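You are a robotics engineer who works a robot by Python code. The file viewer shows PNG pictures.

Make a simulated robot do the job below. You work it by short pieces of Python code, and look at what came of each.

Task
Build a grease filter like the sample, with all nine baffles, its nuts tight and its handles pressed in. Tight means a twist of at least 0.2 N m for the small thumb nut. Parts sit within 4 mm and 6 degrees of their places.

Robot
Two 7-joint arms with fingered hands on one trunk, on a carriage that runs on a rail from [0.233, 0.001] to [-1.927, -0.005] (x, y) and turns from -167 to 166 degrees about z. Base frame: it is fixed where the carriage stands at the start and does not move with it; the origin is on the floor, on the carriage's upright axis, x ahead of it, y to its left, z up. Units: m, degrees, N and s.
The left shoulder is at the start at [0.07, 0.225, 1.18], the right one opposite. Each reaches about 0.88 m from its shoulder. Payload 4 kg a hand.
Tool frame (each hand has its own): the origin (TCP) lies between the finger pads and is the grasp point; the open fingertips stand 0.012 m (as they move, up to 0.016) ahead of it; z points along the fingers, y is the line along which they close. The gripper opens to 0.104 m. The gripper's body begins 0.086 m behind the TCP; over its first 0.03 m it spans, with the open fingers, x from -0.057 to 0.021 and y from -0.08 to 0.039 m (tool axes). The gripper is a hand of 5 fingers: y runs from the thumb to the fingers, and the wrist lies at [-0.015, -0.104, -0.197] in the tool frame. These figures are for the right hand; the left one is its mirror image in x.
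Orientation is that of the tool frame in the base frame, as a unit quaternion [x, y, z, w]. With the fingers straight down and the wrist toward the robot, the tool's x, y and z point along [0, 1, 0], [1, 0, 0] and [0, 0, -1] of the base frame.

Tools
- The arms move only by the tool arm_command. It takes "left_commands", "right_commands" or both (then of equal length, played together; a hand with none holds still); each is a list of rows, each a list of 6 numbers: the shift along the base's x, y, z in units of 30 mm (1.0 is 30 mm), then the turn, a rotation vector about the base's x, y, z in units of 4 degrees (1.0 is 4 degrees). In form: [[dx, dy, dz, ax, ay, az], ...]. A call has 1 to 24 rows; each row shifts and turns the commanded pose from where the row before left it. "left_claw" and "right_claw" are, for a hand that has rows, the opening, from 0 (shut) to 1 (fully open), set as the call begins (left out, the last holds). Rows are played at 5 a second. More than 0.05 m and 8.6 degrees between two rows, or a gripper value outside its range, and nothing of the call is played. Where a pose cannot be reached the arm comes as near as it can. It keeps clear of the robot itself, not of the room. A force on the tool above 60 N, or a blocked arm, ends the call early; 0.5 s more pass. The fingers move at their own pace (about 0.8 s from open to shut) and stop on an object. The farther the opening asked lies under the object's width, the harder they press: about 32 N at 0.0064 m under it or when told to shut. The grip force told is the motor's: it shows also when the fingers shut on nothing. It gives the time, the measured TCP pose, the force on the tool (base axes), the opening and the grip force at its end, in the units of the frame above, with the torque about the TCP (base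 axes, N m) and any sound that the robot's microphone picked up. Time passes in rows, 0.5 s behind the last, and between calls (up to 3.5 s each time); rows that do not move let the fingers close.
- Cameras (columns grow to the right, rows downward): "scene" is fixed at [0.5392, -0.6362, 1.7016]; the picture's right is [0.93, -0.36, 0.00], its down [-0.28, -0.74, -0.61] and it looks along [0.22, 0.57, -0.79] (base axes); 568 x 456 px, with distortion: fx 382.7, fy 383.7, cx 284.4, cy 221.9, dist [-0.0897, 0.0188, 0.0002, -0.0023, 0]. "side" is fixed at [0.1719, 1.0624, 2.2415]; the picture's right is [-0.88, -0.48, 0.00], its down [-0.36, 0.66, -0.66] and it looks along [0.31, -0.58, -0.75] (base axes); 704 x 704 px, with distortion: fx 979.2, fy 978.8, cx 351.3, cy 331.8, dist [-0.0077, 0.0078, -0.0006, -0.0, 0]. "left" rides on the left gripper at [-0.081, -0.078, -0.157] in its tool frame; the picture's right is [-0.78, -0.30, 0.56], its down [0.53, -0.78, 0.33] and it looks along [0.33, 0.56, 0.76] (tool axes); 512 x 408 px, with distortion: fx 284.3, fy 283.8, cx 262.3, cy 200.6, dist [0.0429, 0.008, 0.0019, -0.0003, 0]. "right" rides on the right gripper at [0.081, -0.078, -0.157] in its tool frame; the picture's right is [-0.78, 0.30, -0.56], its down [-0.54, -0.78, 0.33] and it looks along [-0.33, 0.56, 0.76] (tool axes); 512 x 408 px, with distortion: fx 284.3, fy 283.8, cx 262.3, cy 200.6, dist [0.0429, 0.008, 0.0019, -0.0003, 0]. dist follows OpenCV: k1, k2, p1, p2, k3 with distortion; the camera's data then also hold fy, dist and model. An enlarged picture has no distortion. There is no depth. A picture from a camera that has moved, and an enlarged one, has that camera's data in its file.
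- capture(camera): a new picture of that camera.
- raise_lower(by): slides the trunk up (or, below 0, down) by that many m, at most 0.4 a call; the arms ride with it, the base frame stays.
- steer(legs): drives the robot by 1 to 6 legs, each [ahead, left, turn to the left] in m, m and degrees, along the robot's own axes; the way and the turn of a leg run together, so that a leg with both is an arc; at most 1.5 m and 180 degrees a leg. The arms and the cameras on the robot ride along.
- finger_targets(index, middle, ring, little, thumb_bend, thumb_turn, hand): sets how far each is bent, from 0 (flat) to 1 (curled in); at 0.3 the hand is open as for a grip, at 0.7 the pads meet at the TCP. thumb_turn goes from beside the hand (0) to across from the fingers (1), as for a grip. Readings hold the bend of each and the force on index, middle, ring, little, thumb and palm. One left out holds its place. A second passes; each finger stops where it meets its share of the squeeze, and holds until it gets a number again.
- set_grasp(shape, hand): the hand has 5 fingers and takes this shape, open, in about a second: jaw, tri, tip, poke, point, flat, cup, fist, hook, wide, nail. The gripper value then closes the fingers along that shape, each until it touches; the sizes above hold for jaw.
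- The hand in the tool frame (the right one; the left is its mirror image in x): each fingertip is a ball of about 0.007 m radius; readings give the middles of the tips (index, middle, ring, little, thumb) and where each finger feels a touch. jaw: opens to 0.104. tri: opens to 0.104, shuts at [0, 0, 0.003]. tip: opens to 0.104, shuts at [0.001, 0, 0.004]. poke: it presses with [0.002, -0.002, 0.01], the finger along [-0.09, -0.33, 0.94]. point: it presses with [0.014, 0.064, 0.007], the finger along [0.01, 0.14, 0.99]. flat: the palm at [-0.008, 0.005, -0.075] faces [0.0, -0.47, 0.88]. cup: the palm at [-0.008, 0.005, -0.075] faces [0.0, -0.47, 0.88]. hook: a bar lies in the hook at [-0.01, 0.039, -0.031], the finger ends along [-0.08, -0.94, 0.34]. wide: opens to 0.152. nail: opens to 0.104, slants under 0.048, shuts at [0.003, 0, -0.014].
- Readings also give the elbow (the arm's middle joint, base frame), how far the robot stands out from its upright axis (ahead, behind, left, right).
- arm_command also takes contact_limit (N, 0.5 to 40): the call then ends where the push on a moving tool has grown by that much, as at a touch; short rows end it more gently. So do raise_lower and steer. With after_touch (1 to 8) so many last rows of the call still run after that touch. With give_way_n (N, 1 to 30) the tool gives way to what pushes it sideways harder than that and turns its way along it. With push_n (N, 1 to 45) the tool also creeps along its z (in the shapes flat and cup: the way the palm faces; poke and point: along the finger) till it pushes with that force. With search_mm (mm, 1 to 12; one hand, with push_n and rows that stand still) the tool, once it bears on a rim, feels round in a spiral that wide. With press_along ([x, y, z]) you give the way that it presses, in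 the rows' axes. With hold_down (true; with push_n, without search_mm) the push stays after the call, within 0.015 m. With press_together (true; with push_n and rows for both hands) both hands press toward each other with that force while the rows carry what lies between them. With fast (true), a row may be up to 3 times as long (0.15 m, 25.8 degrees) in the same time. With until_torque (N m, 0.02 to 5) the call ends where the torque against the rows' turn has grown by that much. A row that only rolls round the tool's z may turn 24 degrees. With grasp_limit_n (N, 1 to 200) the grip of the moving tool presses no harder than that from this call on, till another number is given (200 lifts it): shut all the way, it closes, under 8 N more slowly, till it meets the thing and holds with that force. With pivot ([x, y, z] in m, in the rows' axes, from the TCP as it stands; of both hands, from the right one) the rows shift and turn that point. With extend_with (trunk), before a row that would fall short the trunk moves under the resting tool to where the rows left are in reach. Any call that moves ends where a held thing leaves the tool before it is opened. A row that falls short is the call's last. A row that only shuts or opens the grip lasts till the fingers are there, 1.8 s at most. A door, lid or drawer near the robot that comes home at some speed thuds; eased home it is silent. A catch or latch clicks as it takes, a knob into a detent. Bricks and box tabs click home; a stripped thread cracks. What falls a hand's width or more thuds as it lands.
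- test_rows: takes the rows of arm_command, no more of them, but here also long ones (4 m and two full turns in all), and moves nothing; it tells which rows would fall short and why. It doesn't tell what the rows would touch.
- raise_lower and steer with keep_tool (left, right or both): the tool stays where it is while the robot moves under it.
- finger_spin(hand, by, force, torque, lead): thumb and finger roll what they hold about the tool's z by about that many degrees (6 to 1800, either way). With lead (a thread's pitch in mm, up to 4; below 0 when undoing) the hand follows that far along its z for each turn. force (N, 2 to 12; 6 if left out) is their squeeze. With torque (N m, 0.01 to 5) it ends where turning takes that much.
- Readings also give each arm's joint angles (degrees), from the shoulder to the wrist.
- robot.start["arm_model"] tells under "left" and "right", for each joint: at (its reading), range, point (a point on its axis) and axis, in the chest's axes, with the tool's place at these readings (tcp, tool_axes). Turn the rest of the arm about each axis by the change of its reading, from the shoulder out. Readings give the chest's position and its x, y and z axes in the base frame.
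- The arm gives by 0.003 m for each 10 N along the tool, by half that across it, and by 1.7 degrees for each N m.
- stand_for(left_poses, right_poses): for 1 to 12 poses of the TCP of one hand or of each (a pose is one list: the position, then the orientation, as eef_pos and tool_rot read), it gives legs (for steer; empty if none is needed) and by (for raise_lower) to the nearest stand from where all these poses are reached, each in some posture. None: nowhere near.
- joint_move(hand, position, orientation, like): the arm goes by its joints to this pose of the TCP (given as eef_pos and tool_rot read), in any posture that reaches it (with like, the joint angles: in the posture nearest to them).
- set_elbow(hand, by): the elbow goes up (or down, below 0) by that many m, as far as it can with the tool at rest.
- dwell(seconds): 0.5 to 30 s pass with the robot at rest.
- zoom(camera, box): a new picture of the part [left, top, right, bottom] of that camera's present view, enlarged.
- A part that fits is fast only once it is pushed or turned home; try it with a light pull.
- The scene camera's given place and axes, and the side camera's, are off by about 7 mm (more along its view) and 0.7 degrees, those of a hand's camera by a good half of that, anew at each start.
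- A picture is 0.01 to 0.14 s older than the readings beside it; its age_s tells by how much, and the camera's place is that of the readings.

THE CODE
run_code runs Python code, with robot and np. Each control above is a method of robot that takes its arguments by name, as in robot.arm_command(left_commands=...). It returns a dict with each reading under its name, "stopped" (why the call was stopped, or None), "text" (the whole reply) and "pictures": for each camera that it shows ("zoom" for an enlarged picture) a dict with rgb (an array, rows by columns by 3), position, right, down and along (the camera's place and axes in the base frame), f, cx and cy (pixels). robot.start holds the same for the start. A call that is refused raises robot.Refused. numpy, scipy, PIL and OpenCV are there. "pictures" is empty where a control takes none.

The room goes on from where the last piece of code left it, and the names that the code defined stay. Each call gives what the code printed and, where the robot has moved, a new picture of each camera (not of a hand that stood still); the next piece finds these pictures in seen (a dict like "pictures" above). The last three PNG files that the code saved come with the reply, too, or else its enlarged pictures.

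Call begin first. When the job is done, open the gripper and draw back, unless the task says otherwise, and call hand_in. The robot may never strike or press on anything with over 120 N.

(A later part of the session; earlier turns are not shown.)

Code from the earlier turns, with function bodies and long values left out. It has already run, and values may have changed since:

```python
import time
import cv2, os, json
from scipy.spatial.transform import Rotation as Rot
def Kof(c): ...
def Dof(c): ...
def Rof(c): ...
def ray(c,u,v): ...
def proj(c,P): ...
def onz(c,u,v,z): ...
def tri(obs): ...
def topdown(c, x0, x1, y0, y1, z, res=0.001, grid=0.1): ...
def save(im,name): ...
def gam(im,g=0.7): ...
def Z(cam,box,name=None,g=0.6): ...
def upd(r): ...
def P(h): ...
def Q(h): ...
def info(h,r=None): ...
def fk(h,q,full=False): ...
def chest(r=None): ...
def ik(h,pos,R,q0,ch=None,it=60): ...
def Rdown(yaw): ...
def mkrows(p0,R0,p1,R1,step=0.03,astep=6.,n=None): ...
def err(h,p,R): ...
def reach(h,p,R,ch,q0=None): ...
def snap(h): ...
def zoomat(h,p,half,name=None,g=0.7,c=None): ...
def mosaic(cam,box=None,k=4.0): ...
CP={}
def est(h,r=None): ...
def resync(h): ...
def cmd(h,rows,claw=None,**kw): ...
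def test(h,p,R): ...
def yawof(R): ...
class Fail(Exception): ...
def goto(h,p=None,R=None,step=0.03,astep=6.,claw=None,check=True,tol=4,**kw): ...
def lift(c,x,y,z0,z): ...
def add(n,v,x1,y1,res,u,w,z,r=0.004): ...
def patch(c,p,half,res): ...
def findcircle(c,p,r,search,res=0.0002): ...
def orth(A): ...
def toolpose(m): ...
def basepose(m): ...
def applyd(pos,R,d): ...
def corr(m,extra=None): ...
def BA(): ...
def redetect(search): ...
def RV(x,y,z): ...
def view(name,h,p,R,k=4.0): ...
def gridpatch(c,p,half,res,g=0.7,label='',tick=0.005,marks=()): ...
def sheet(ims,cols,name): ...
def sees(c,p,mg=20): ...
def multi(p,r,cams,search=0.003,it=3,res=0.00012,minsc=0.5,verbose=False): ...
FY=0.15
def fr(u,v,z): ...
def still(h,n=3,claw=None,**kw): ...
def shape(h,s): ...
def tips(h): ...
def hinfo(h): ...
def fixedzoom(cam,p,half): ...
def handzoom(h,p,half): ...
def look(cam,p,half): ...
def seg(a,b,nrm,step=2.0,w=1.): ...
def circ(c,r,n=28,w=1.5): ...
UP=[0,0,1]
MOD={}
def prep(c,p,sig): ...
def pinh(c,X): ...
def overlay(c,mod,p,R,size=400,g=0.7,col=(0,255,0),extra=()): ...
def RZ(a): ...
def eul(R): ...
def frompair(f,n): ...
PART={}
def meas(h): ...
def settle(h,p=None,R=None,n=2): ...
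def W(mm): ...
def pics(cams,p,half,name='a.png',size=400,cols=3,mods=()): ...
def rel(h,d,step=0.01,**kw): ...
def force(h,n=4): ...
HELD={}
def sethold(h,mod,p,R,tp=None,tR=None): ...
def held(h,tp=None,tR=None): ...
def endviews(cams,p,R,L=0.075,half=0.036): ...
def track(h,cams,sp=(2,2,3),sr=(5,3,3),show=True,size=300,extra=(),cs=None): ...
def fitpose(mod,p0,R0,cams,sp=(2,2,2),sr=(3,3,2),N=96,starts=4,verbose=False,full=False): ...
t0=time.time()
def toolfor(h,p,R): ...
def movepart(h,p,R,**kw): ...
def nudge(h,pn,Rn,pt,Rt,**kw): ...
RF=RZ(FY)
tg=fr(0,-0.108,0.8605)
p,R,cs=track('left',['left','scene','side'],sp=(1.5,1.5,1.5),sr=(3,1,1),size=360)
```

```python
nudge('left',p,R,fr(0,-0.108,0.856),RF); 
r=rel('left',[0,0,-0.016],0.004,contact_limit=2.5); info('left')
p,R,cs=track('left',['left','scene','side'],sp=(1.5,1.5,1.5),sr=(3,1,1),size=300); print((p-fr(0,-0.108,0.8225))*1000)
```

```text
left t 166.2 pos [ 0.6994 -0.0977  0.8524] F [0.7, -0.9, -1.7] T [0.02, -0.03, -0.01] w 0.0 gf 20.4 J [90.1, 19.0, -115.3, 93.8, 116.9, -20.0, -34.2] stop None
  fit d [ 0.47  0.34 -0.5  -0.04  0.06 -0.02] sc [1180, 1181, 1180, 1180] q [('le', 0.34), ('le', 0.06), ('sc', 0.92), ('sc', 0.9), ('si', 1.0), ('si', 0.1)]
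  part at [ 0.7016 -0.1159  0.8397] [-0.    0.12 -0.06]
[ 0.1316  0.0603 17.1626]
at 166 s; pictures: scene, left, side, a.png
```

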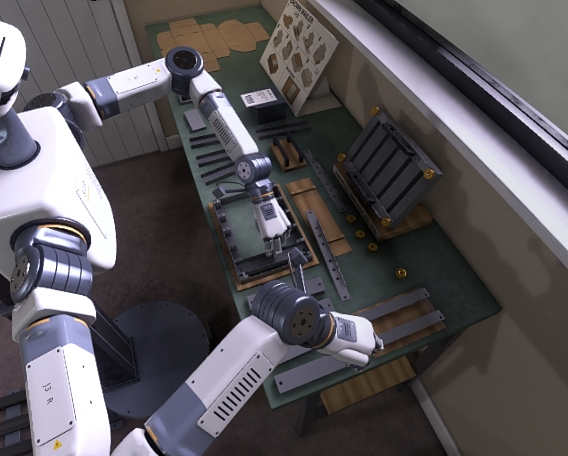

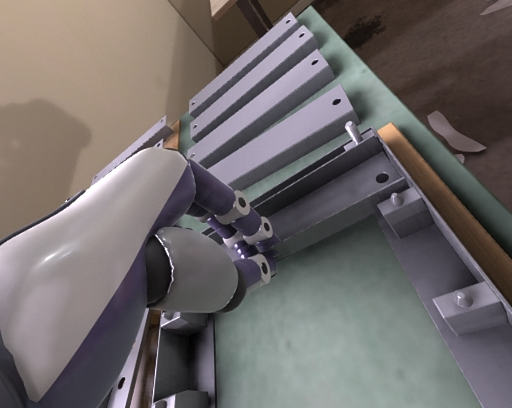

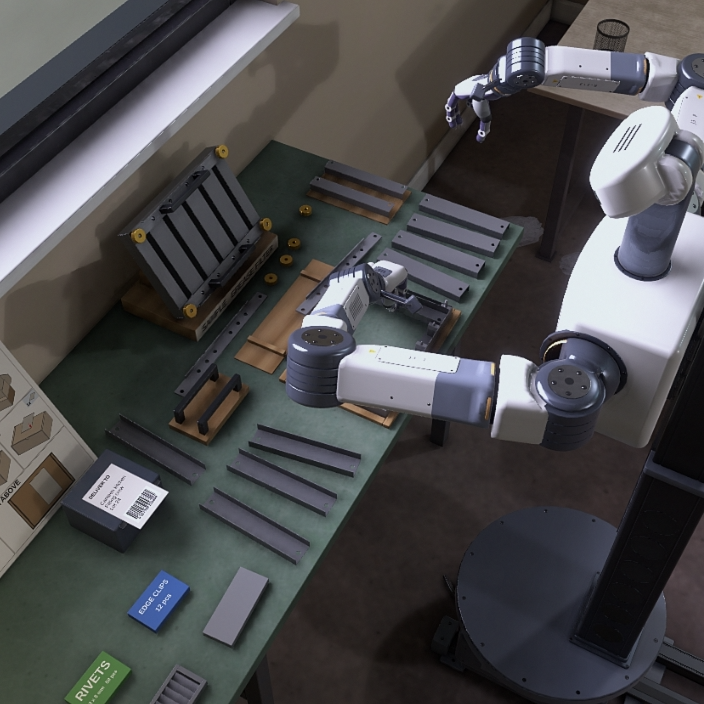

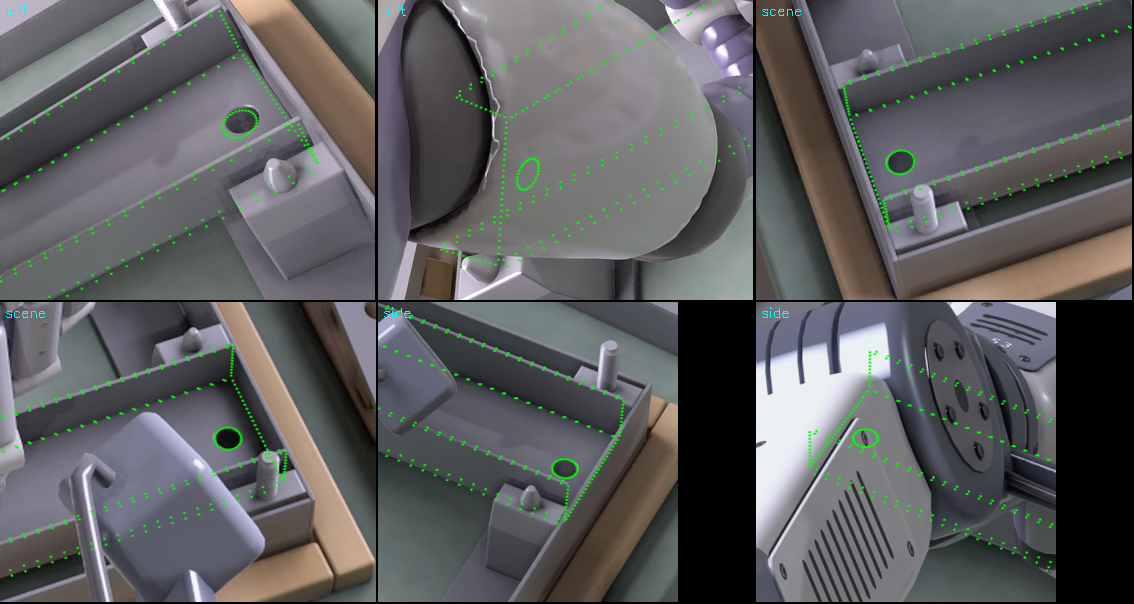

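```python
r=rel('left',[0,0,-0.0195],0.003,contact_limit=2.5); info('left')
p,R,cs=track('left',['left','scene','side'],sp=(1.5,1.5,1.5),sr=(3,1,1),show=False); print((p-fr(0,-0.108,0.8225))*1000)
if p[2]<0.8245:
    still('left',5,W(8)); hinfo('left'); rel('left',[0,0,0.03],0.008); rel('left',[0,0,0.06],0.02)
    cs=endviews(['left','scene','side'],p,R); p,R=fitpose('L',p,R,cs,(1,1,1),(2,1,1),verbose=True); print((p-fr(0,-0.108,0.8225))*1000,eul(R))
    sheet([overlay(c,'L',p,R,300) for c in cs],3,'a.png')
```

```text
STOPPED stopped in row 7 (left hand): the force on the tool changed by as much as was asked; the commanded pose now lies on the row's line, as far along as the tool got
left t 168.3 pos [ 0.7017 -0.0963  0.8369] F [0.1, -0.4, 0.2] T [-0.01, 0.03, -0.02] w 0.0 gf 20.0 J [87.7, 18.7, -115.1, 92.4, 115.9, -19.6, -35.1] stop stopped in row 7 (left hand): the force on the tool changed by as much as was asked; the commanded pose now lies on the row's line, as far along as the tool got
  fit d [-0.65 -0.15 -0.65 -0.36  0.33  0.27] sc [642, 821, 641, 820] q [('le', 0.58), ('le', 0.05), ('sc', 0.6), ('sc', 0.53), ('si', 0.46), ('si', 0.12)]
  part at [ 0.7021 -0.1159  0.8228] [-0.36  0.43  0.23]
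[0.5796 0.0335 0.3212]
tri w 0.0077 gf 0.1 bend [0.67, 0.67, 0.95, 0.96, 0.67, 1.0] ff [0.0, 0.0, 0.0, 0.1, 0.0, 0.0] tips [[-8.1, 11.2, 4.1], [7.6, 11.6, 3.7], [24.1, -7.1, -56.5], [36.3, -8.8, -62.4], [-0.4, -12.2, 2.5]]
  fit d [-1.26  0.13  0.52  0.14 -0.39 -0.18] sc [1060, 1061, 1060, 1061] q [('le', 0.79), ('le', 0.32), ('sc', 0.57), ('sc', 0.48), ('si', 0.5), ('si', 0.39)]
[-0.6787  0.165   0.845 ] [-0.23  0.04  0.05]
at 173 s; pictures: scene, left, side, a.png
```

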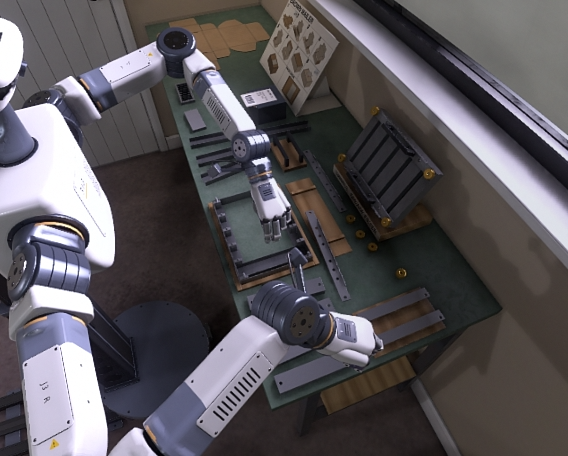

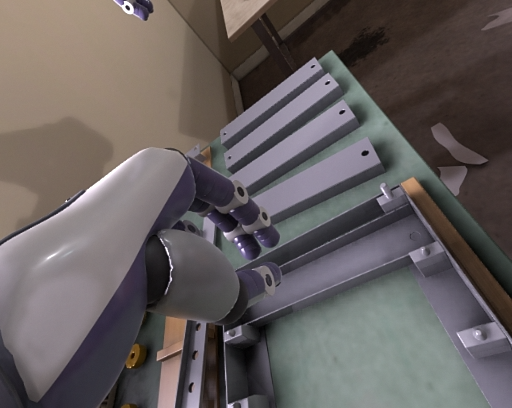

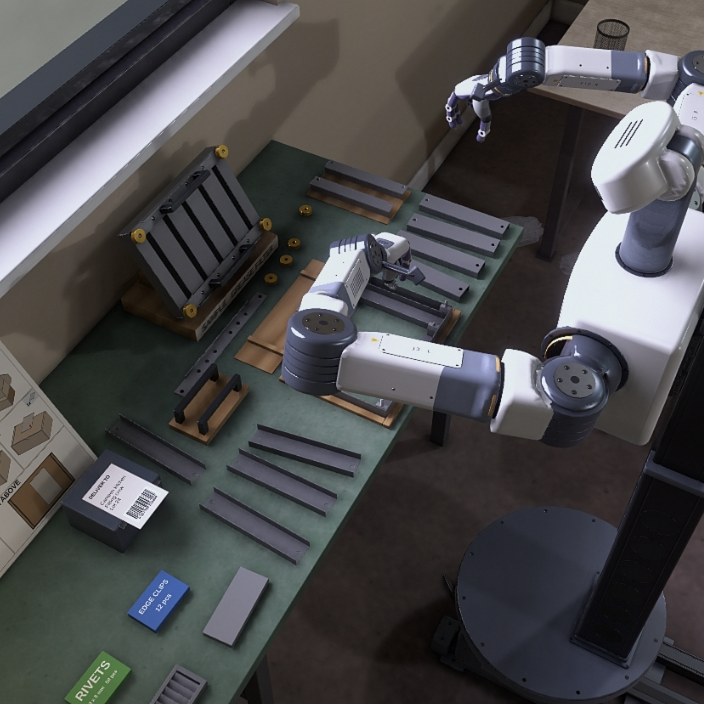

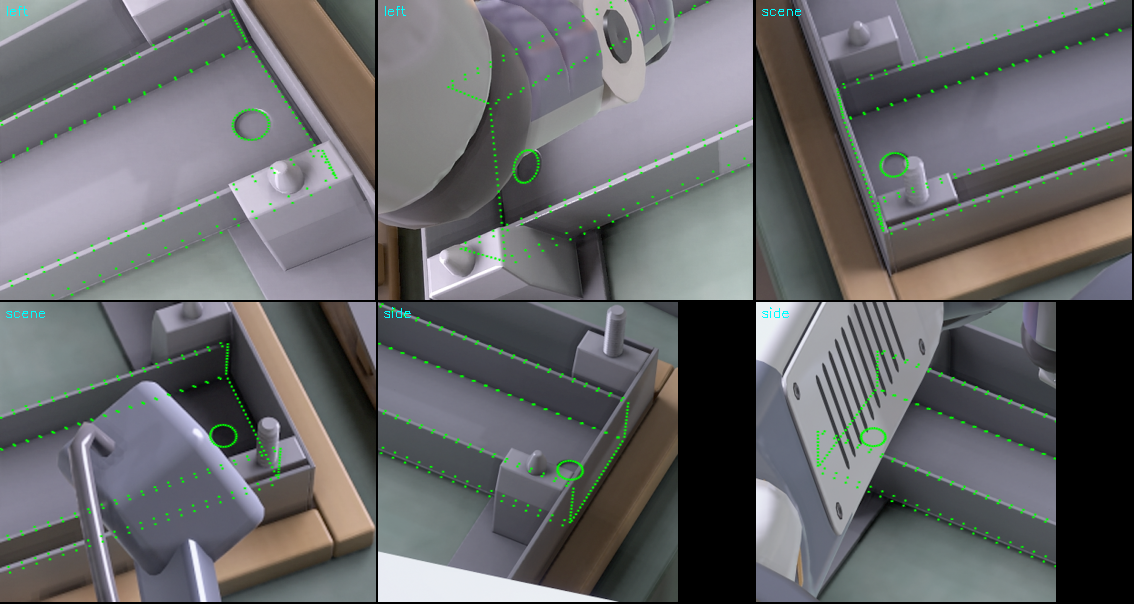

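```python
def ends(cams,p,R,L=0.075,half=0.036):
    cs=[]
    for cam in cams:
        ss=(-1,1)
        if cam in('left','right'):
            tx=Q(cam).as_matrix()[:,0]*(1 if cam=='right' else -1); d=R.as_matrix()[:,0]@tx
            if np.linalg.norm(P(cam)-p)<0.07 and abs(d)>0.7: ss=(1 if d>0 else -1,)
        for s in ss:
            c=look(cam,p+R.apply([s*L,0,0]),half)
            if c is not None: cs.append(c)
    return cs
endviews=ends
def pickL(k,side=-1,depth=0.005,f=28,op=12):
    h='left'; pp,pR=PART[k]; g=pp+pR.apply([0,side*0.0194,0]); Rg=pR*Rdown(-90); zt=0.8382-depth+0.0035
    goto(h,[g[0],g[1],0.94],Rg,claw=W(op)); goto(h,[g[0],g[1],0.856],Rg,step=0.02); print(settle(h,n=1))
    r=goto(h,[g[0],g[1],zt],Rg,step=0.007,contact_limit=3)
    if r['stopped']: raise Fail('touch on the way down')
    still(h,6,0.0,grasp_limit_n=f); hinfo(h)
    sethold(h,'L',pp,pR); mod,o,Ro=HELD[h]
    tp,tR=meas(h); dR=pR*RV(side*7,0,0)*RZ(-2)*pR.inv(); c0=np.array([g[0],g[1],zt-0.0035]); sethold(h,'L',c0+dR.apply(pp-c0),dR*pR,tp,tR)
    rel(h,[0,0,0.024],0.008); rel(h,[0,0,0.05],0.017); still(h,2)
    return track(h,['left','scene','side'],sp=(2,2,2.5),sr=(5,2,3),size=300)
def overL(v):
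    h='left'; tg=fr(0,v,0.90); movepart(h,tg,RF,step=0.02,astep=3)
    tg=fr(0,v,0.861); movepart(h,tg,RF,step=0.012); still(h,2)
    p,R,cs=track(h,['left','scene','side'],sp=(1.5,1.5,1.5),sr=(3,1,1),size=300); print((p-tg)*1000); return p,R
def downL(v,p,R,zend=0.8205,op=8):
    h='left'; nudge(h,p,R,fr(0,v,0.856),RF)
    r=rel(h,[0,0,-0.016],0.004,contact_limit=2.5)
    p,R,cs=track(h,['left','scene','side'],sp=(1.5,1.5,1.5),sr=(3,1,1),size=300); e=(p-fr(0,v,0.823))*1000; print(e)
    if r['stopped'] or np.abs(e[:2]).max()>1.3: raise Fail('check')
    nudge(h,p,R,fr(0,v,p[2]),RF)
    r=rel(h,[0,0,zend-p[2]],0.003,contact_limit=2.5); info(h); p,R=held(h); print('held z',p[2])
    if p[2]>max(0.8255,zend+0.002): raise Fail('not down')
    still(h,5,W(op)); hinfo(h); rel(h,[0,0,0.024],0.008); rel(h,[0,0,0.07],0.02)
    p=fr(0,v,0.823);cs=ends(['left','scene','side'],p,RF); p,R=fitpose('L',p,RF,cs,(1,1,1),(2,1,1),verbose=True); print('seated',(p-fr(0,v,0.823))*1000,eul(R))
    sheet([overlay(c,'L',p,R,300) for c in cs],3,'a.png')
pickL('L1'); p,R=overL(0.108)
```

```text
(array([-0.7686, -0.9756,  0.5918]), array([-0.1993,  0.0252,  0.0078]))
tri w 0.0001 gf 28.3 bend [0.7, 0.71, 1.0, 1.0, 0.71, 1.0] ff [12.6, 11.5, 0.0, 0.0, 24.3, 0.0] tips [[-7.8, 5.1, 3.3], [9.0, 2.9, 3.8], [25.0, -6.8, -62.7], [36.2, -7.1, -67.8], [-0.6, -5.9, 1.9]]
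  fit d [-2.08  0.67  4.22  8.1  -1.42  8.71] sc [981, 980, 981, 981] q [('le', 0.38), ('sc', 0.72), ('sc', 0.62), ('si', 0.64), ('si', 0.52)]
  part at [0.6918 0.2623 0.897 ] [ 1.   -1.15 15.88]
  fit d [-0.24  0.78  0.6   2.66  3.67 -3.67] sc [1034, 1034, 1034, 1034] q [('le', 0.95), ('sc', 0.72), ('sc', 0.87), ('si', 0.26), ('si', 0.16)]
  part at [0.7009 0.1002 0.8627] [ 2.53  3.6  -3.25]
[-0.0177  0.1063  1.7009]
at 188 s; pictures: scene, left, side, a.png
```

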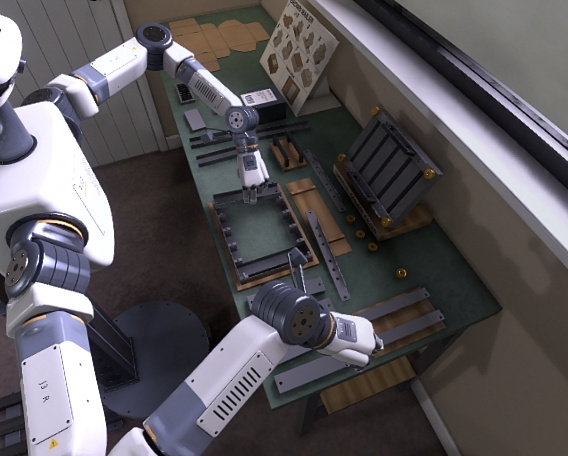

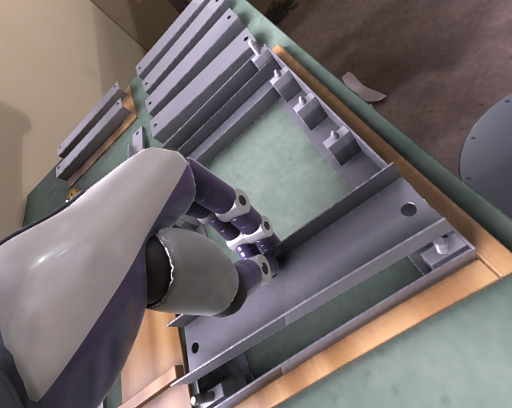

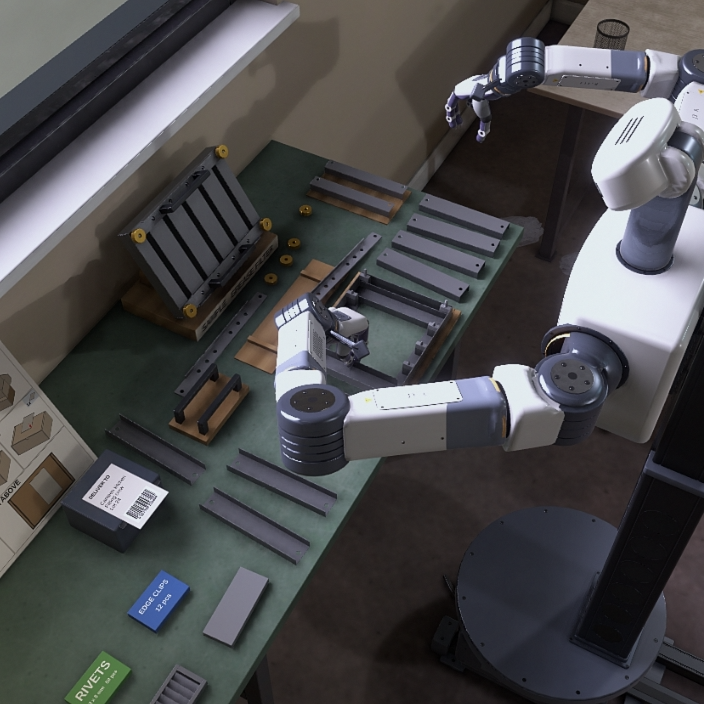

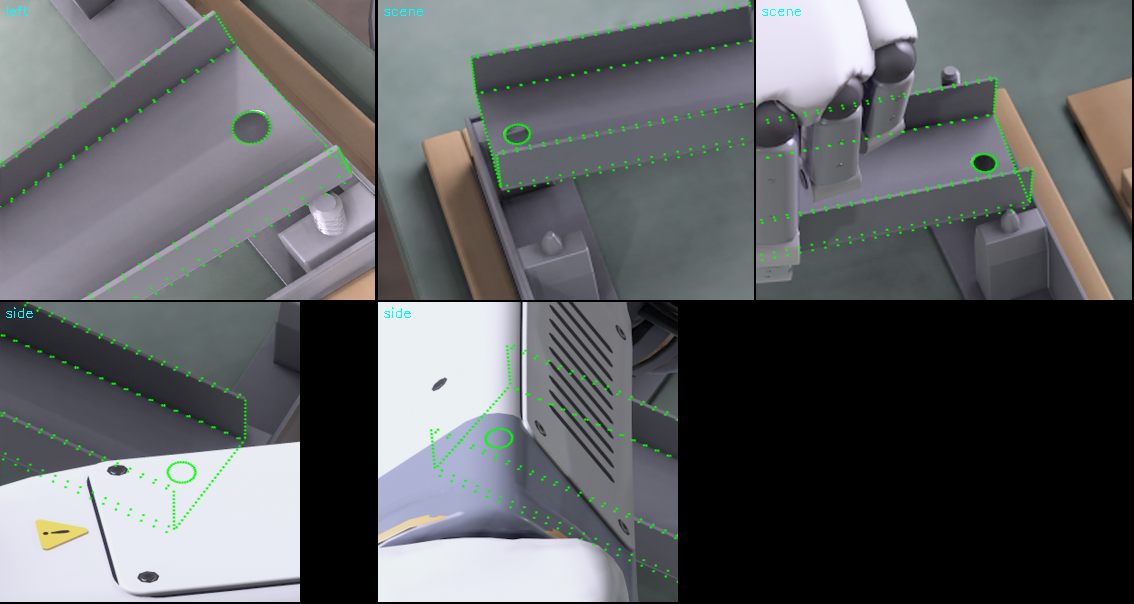

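```python
h='left'; print(force(h)); hinfo(h)
rel(h,[0,0,0.02],0.007); still(h,2)
p,R,cs=track(h,['left','scene'],sp=(1.5,1.5,1.5),sr=(3,2,2),show=False); hinfo(h)
nudge(h,p,R,fr(0,0.108,0.878),RF,astep=2); upd(robot.dwell(seconds=2))
p,R,cs=track(h,['left','scene'],sp=(1.5,1.5,1.5),sr=(3,2,2),show=False); hinfo(h)
upd(robot.dwell(seconds=5))
p,R,cs=track(h,['left','scene'],sp=(1.5,1.5,1.5),sr=(3,2,2),size=300); hinfo(h)
```

```text
(array([-0.9,  0. , -0.4]), array([0.01, 0.04, 0.04]))
tri w 0.0001 gf 28.0 bend [0.71, 0.71, 1.0, 1.0, 0.7, 1.0] ff [13.3, 12.4, 0.0, 0.1, 26.0, 0.0] tips [[-7.1, 3.8, 4.3], [7.6, 3.5, 3.8], [25.4, -4.0, -66.5], [37.0, -5.6, -70.5], [-0.4, -6.3, 1.4]]
  fit d [ 0.76 -0.44  0.49 -1.33 -2.27 -0.98] sc [835, 835, 835, 836] q [('le', 0.86), ('sc', 0.7), ('sc', 0.81)]
  part at [0.7015 0.0998 0.8821] [ 1.1   1.35 -4.27]
tri w 0.0001 gf 28.2 bend [0.71, 0.71, 1.0, 1.0, 0.7, 1.0] ff [12.6, 13.3, 0.0, 0.0, 25.9, 0.0] tips [[-7.1, 3.8, 4.3], [7.6, 3.5, 3.8], [25.4, -4.0, -66.5], [37.0, -5.6, -70.5], [-0.4, -6.3, 1.4]]
  fit d [ 0.15  0.47 -0.63  0.22  1.16 -1.57] sc [854, 854, 854, 853] q [('le', 0.9), ('sc', 0.66), ('sc', 0.85)]
  part at [0.7014 0.1003 0.8776] [ 0.31  1.58 -1.79]
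tri w 0.0001 gf 28.0 bend [0.71, 0.71, 1.0, 1.0, 0.7, 1.0] ff [13.4, 12.6, 0.1, 0.0, 26.0, 0.0] tips [[-7.8, 4.0, 2.6], [8.3, 4.1, 3.1], [25.4, -4.0, -66.5], [37.0, -5.6, -70.5], [-0.4, -6.3, 1.4]]
  fit d [ 4.57 -0.08 -0.53 -1.95 -2.47 -6.02] sc [733, 732, 731, 733] q [('le', 0.83), ('sc', 0.59), ('sc', 0.69)]
  part at [0.706  0.1001 0.877 ] [-1.68 -0.96 -7.78]
tri w 0.0001 gf 28.3 bend [0.71, 0.71, 1.0, 1.0, 0.7, 1.0] ff [10.7, 14.7, 0.0, 0.0, 25.5, 0.0] tips [[-9.2, 2.1, 3.1], [8.3, 4.1, 3.1], [25.4, -4.0, -66.5], [37.0, -5.6, -70.5], [2.2, -7.2, 2.5]]
at 199 s; pictures: scene, left, side, a.png
```

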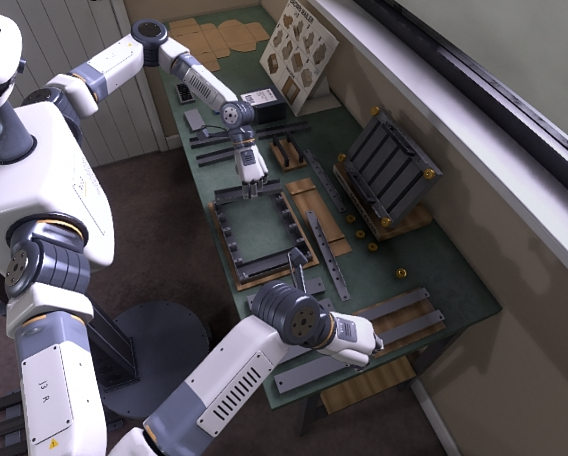

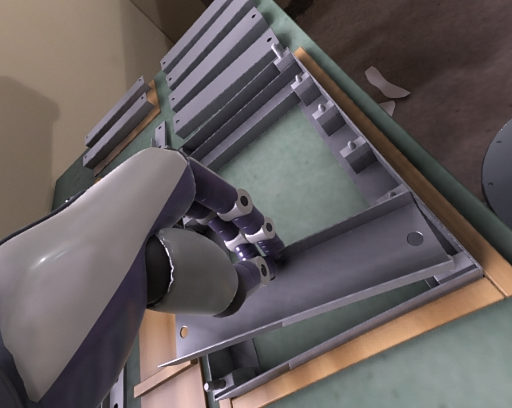

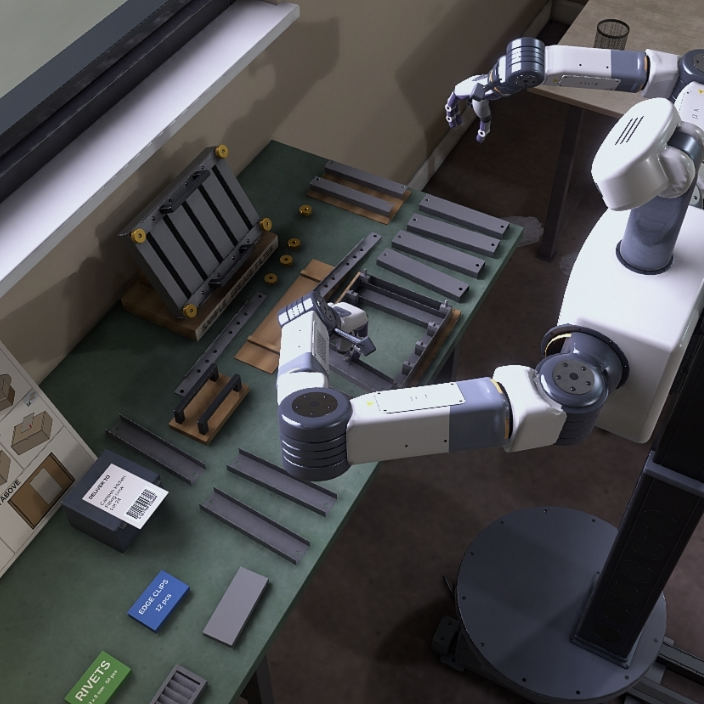

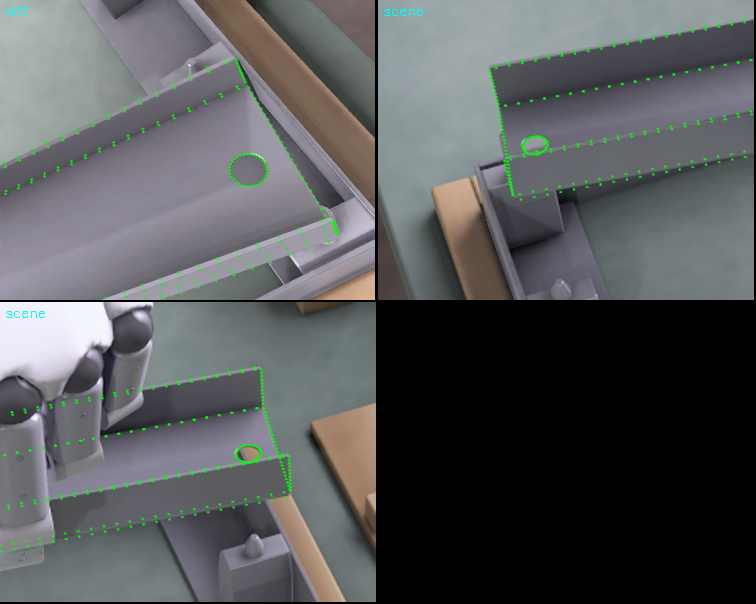

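```python
rel(h,[0,0,0.006],0.006,grasp_limit_n=14); still(h,5); hinfo(h)
p,R,cs=track(h,['left','scene'],sp=(2.5,1.5,1.5),sr=(4,2,4),show=False)
for i in range(2):
    upd(robot.dwell(seconds=4)); hinfo(h)
    p,R,cs=track(h,['left','scene'],sp=(1.5,1.5,1.5),sr=(3,2,2),size=300)
```

```text
tri w 0.0001 gf 14.3 bend [0.71, 0.71, 1.0, 1.0, 0.7, 1.0] ff [4.6, 7.3, 0.0, 0.0, 12.2, 0.1] tips [[-8.1, 4.0, 3.6], [6.4, 2.9, 3.2], [25.4, -4.0, -66.5], [37.0, -5.6, -70.5], [0.0, -8.1, 2.7]]
  fit d [-3.9  -2.07 -3.28 -7.62 -2.61  8.79] sc [565, 599, 598, 598] q [('le', 0.89), ('sc', 0.45), ('sc', 0.41)]
  part at [0.7015 0.0992 0.8807] [-9.5  -2.77  1.16]
tri w 0.0001 gf 13.8 bend [0.7, 0.71, 1.0, 1.0, 0.71, 1.0] ff [5.7, 5.8, 0.0, 0.1, 11.8, 0.1] tips [[-9.3, 5.0, 2.9], [9.0, 4.0, 3.8], [25.4, -4.0, -66.5], [37.0, -5.6, -70.5], [-2.2, -7.0, 2.9]]
  fit d [-2.7  -0.44 -0.22  0.93  2.68  2.54] sc [683, 683, 683, 683] q [('le', 1.04), ('sc', 0.5), ('sc', 0.47)]
  part at [0.6988 0.0986 0.8804] [-8.61  0.27  3.24]
tri w 0.0001 gf 13.7 bend [0.71, 0.71, 1.0, 1.0, 0.71, 1.0] ff [6.2, 5.9, 0.1, 0.0, 12.4, 0.0] tips [[-9.3, 5.0, 2.9], [9.6, 4.2, 3.2], [25.4, -4.0, -66.5], [37.0, -5.6, -70.5], [0.3, -7.4, 3.2]]
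  fit d [ 1.22 -0.17  0.28  0.49  0.39 -1.67] sc [673, 670, 673, 672] q [('le', 1.01), ('sc', 0.52), ('sc', 0.47)]
  part at [0.7    0.0986 0.8807] [-8.12  0.41  1.53]
at 209 s; pictures: scene, left, side, a.png
```

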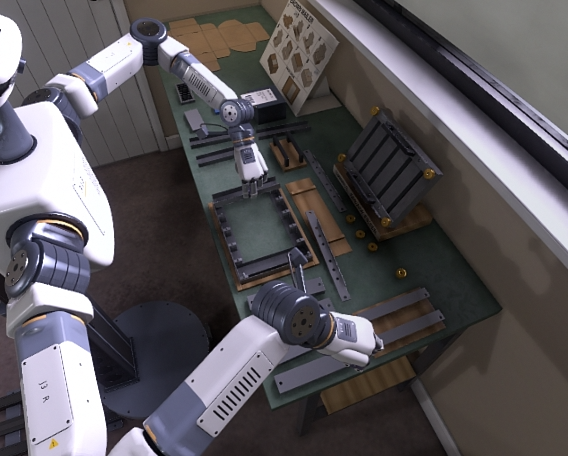

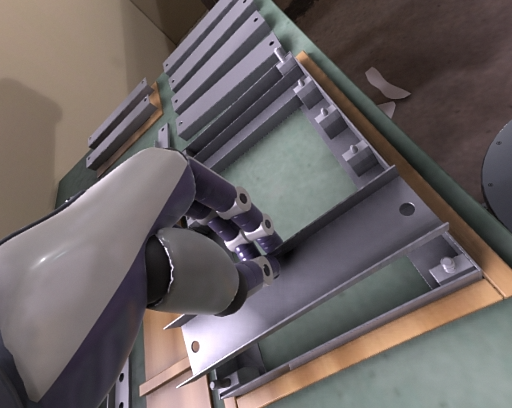

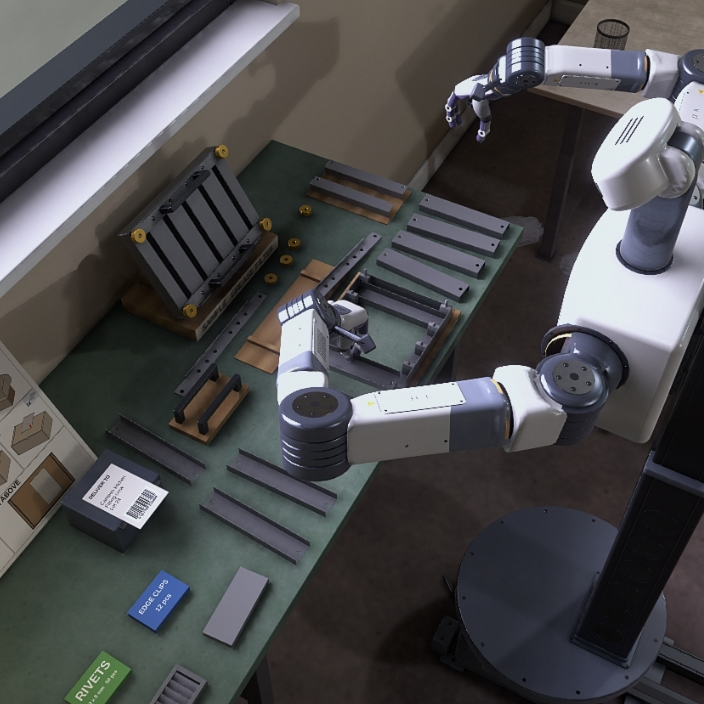

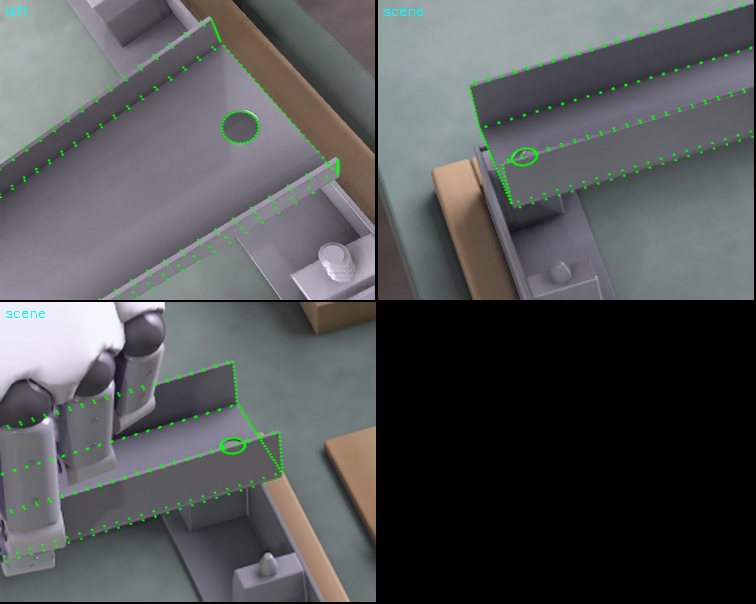

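```python
def quick(h,cams=None,sp=(1.5,1,1),sr=(2,1.5,2)):
    tp,tR=meas(h); p,R=held(h,tp,tR); mod=HELD[h][0]
    cs=ends(cams or [h,'scene'],p,R,0.115 if mod=='S' else 0.075); p2,R2,q=fitpose(mod,p,R,cs,sp,sr,starts=2,full=True); sethold(h,mod,p2,R2,tp,tR); return p2,R2,q
for i in range(7):
    r=upd(robot.dwell(seconds=1)); p,R,q=quick(h); print(r['time'],p,eul(R),q.round(1),r['left_finger forces'],(tips(h)[[0,1,4]]*1000).round(1).tolist())
```

```text
209.6 [0.7    0.0985 0.8808] [-8.12  0.37  1.48] [1.  0.5 0.5] [6.3, 5.9, 0.0, 0.0, 12.3, 0.0] [[-9.3, 5.0, 2.9], [9.6, 4.2, 3.2], [0.3, -7.4, 3.2]]
210.6 [0.7    0.0985 0.8808] [-8.16  0.38  1.47] [1.  0.5 0.5] [6.2, 5.8, 0.1, 0.0, 12.3, 0.1] [[-9.3, 5.0, 2.9], [9.6, 4.2, 3.2], [0.3, -7.4, 3.2]]
211.6 [0.7    0.0985 0.8807] [-8.15  0.4   1.51] [1.  0.5 0.5] [6.2, 5.9, 0.0, 0.1, 12.4, 0.0] [[-9.3, 5.0, 2.9], [9.6, 4.2, 3.2], [0.3, -7.4, 3.2]]
212.6 [0.7007 0.0985 0.8809] [-8.55  0.62  1.01] [1.  0.5 0.5] [6.0, 6.1, 0.0, 0.0, 12.2, 0.0] [[-8.0, 5.7, 3.6], [9.6, 4.2, 3.2], [0.3, -7.4, 3.2]]
213.6 [0.7007 0.0986 0.8808] [-8.42  0.65  1.05] [1.  0.5 0.5] [6.0, 6.1, 0.0, 0.0, 12.2, 0.0] [[-8.0, 5.7, 3.6], [9.6, 4.2, 3.2], [0.3, -7.4, 3.2]]
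214.6 [0.7006 0.0989 0.8805] [-8.14  0.83  1.29] [1.  0.5 0.5] [6.0, 6.0, 0.0, 0.0, 12.2, 0.1] [[-8.0, 5.7, 3.6], [9.6, 4.2, 3.2], [0.3, -7.4, 3.2]]
215.6 [0.7007 0.0987 0.8808] [-8.36  0.68  1.1 ] [1.  0.5 0.5] [6.0, 6.0, 0.0, 0.0, 12.2, 0.0] [[-8.0, 5.7, 3.6], [9.6, 4.2, 3.2], [0.3, -7.4, 3.2]]
at 216 s; pictures: scene, side, 740_zoom.png, 741_zoom.png, 742_zoom.png
```

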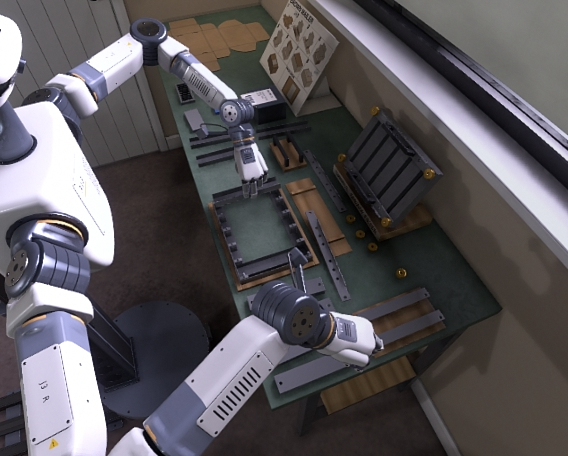

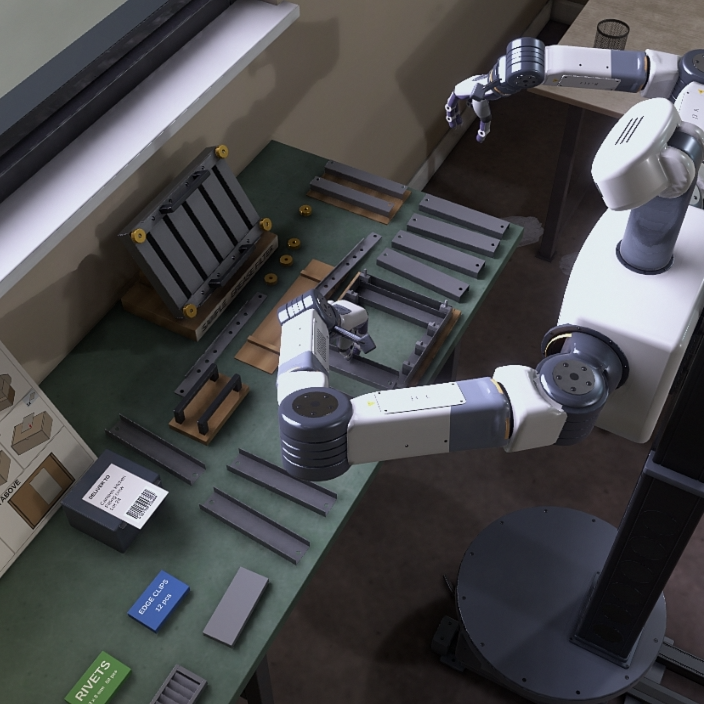

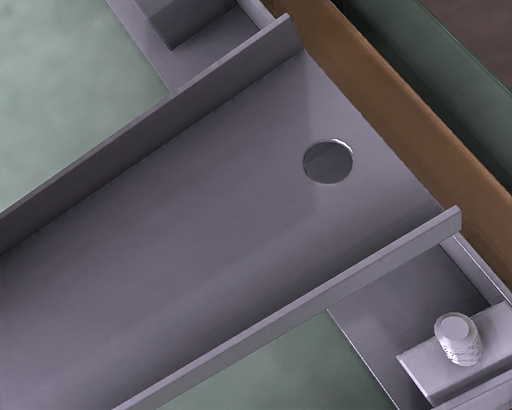

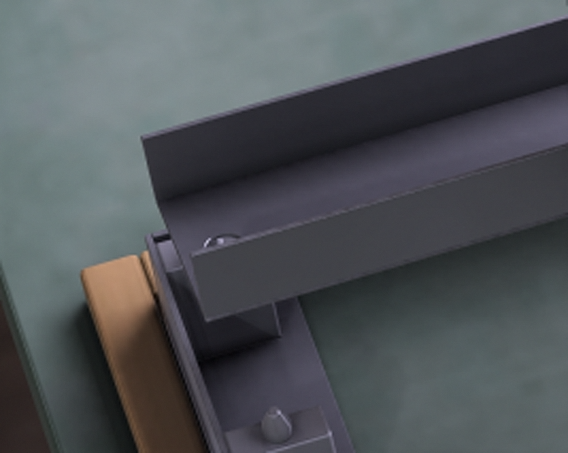

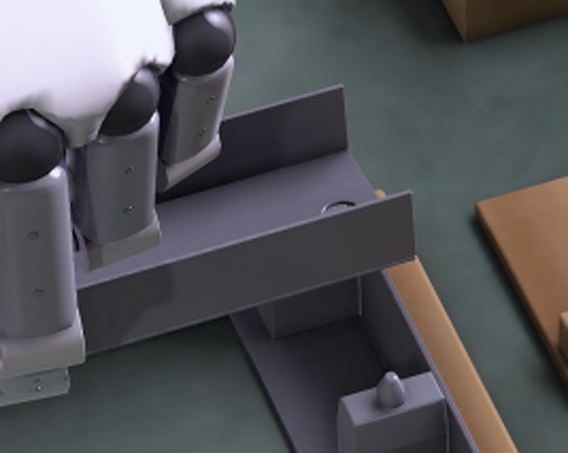

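```python
def perr(p,R,pt,Rt,L=0.097):
    e=[(p+R.apply([s*L,0,0])-(pt+Rt.apply([s*L,0,0])))*1000 for s in(-1,1)]; return np.array(e)
def align(h,pt,Rt,tol=0.5,tolz=1.0,n=4,cams=None,L=0.09,rolltol=2.0):
    for i in range(n):
        p,R,q=quick(h,cams); e=perr(p,R,pt,Rt,L); roll=np.degrees((Rt.inv()*R).as_rotvec())[0]
        print('  align z%.4f'%pt[2],e.round(1).tolist(),'roll %.1f'%roll,'q',q.round(1))
        if np.abs(e[:,:2]).max()<tol and np.abs(e[:,2]).max()<tolz and abs(roll)<rolltol: return p,R,True
        nudge(h,p,R,pt,Rt,astep=2,step=0.008,check=False); still(h,1)
    p,R,q=quick(h,cams); e=perr(p,R,pt,Rt,L); print('  align end',e.round(1).tolist())
    return p,R,np.abs(e[:,:2]).max()<tol*1.6
def insertL(v,zend=0.8205,op=8):
    h='left'
    p,R,ok=align(h,fr(0,v,0.876),RF,0.9,1.5)
    if not ok: raise Fail('unsteady')
    nudge(h,p,R,fr(0,v,0.858),RF,step=0.006,check=False)
    p,R,ok=align(h,fr(0,v,0.858),RF,0.6,1.5)
    if not ok: raise Fail('unsteady')
    r=nudge(h,p,R,fr(0,v,0.840),RF,step=0.004,contact_limit=2.5,check=False)
    p,R,q=quick(h); e=perr(p,R,fr(0,v,0.840),RF); print(e.round(1),eul(R),q.round(1))
    if r['stopped'] or np.abs(e).max()>2.0: raise Fail('check')
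    r=nudge(h,p,R,fr(0,v,zend),RF,step=0.003,contact_limit=2.5,check=False); info(h); p,R=held(h); print('held z',p[2])
    if p[2]>max(0.8255,zend+0.002): raise Fail('not down')
    still(h,5,W(op)); hinfo(h); rel(h,[0,0,0.024],0.008); rel(h,[0,0,0.07],0.02)
    p=fr(0,v,0.823);cs=ends(['left','scene','side'],p,RF); p,R=fitpose('L',p,RF,cs,(1,1,1),(2,1,1),verbose=True); print('seated',(p-fr(0,v,0.823))*1000,eul(R))
    sheet([overlay(c,'L',p,R,260) for c in cs[:4]],4,'a.png')
insertL(0.108)
```

```text
align z0.8760 [[-0.2, -2.9, 5.8], [-0.3, 0.1, 3.6]] roll -8.4 q [1.  0.5 0.5]
  align z0.8760 [[0.7, -0.6, -0.7], [0.7, 0.5, -0.8]] roll -0.5 q [0.9 0.7 0.7]
  align z0.8580 [[-0.5, 0.2, 0.4], [-0.5, -1.4, 1.7]] roll -0.3 q [1.1 0.8 0.8]
  align z0.8580 [[-0.6, 0.7, -0.2], [-0.6, 0.9, -0.1]] roll 0.3 q [1.1 0.8 0.9]
  align z0.8580 [[0.8, 4.4, 0.6], [0.6, -5.3, -0.6]] roll 0.1 q [0.5 0.9 0.9]
  align z0.8580 [[-0.2, 0.1, 1.0], [-0.2, -1.5, 1.6]] roll 0.4 q [1.  0.7 0.8]
  align end [[0.1, 0.2, -0.1], [0.1, 1.6, -3.2]]
Traceback (most recent call last):
  File "code40", line 27, in <module>
    insertL(0.108)
    ~~~~~~~^^^^^^^
  File "code40", line 18, in insertL
    if not ok: raise Fail('unsteady')
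               ^^^^^^^^^^^^^^^^^^^^^^
Fail: unsteady
at 222 s; pictures: scene, left, side, 787_zoom.png, 788_zoom.png, 789_zoom.png
```

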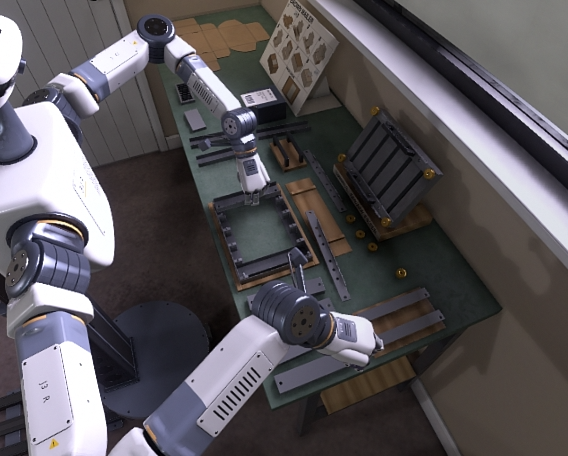

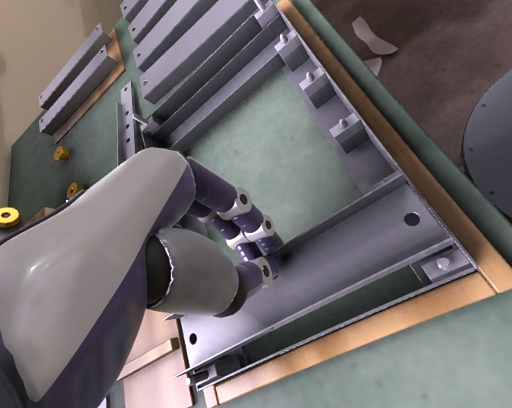

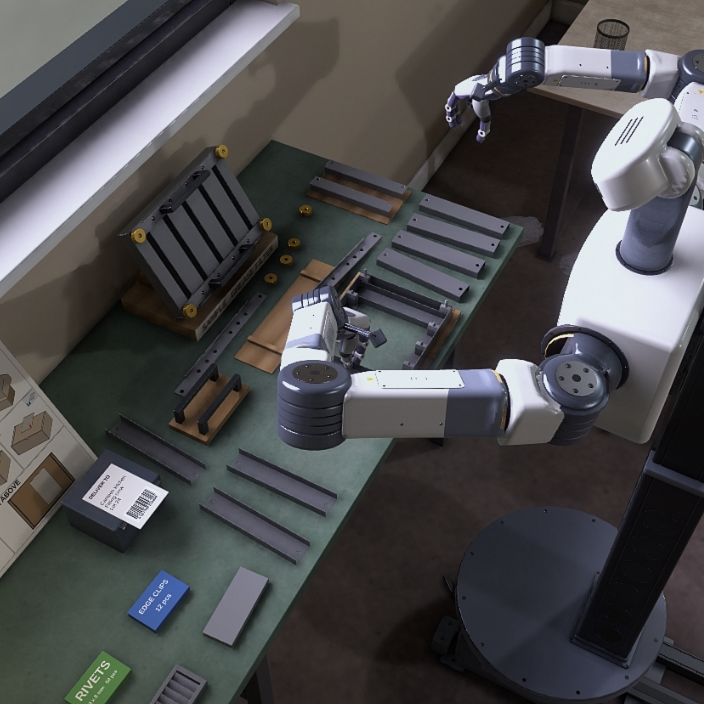

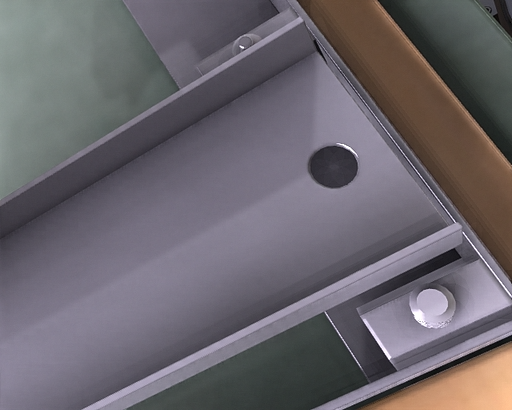

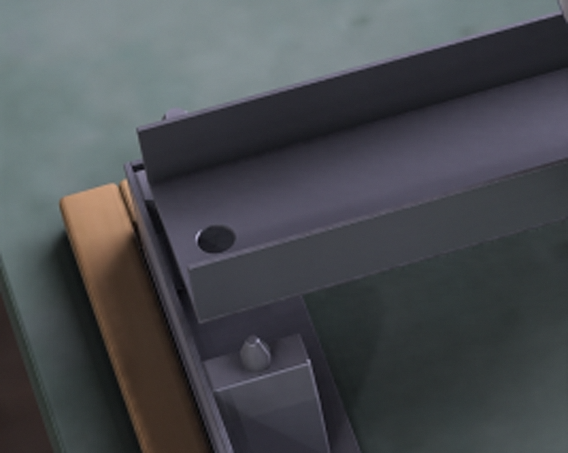

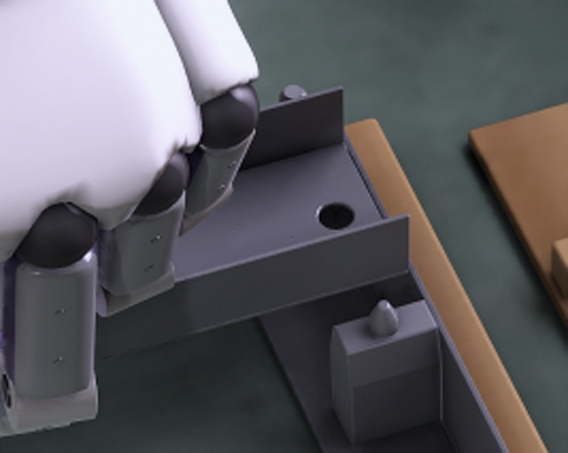

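```python
v=0.108; p,R,q=quick(h); e=perr(p,R,fr(0,v,0.858),RF); print(e.round(1),eul(R))
if np.abs(e[:,0]).max()<0.8 and np.abs(e[:,1]).max()<2.3:
    r=nudge(h,p,R,fr(0,v,0.840),RF,step=0.005,contact_limit=2.5,check=False)
    p,R,q=quick(h); e=perr(p,R,fr(0,v,0.840),RF); print(e.round(1),eul(R),q.round(1)); info(h)
    sheet([overlay(c,'L',p,R,300) for c in ends([h,'scene'],p,R)],3,'a.png')
```

```text
[[ 0.1  0.2  0. ]
 [ 0.1  1.7 -3.3]] [0.14 0.99 0.59]
[[ 0.7 -0.2 -3.9]
 [ 0.5  1.5  3.4]] [ 0.21 -2.16  0.68] [1.3 0.9 0.9]
left t 223.7 pos [0.7014 0.0798 0.8556] F [-0.6, -0.8, -0.8] T [-0.04, -0.03, 0.02] w 0.0001 gf 14.5 J [97.4, 36.1, -121.7, 103.2, 110.1, -34.8, -38.8] stop None
at 224 s; pictures: scene, left, side, a.png
```

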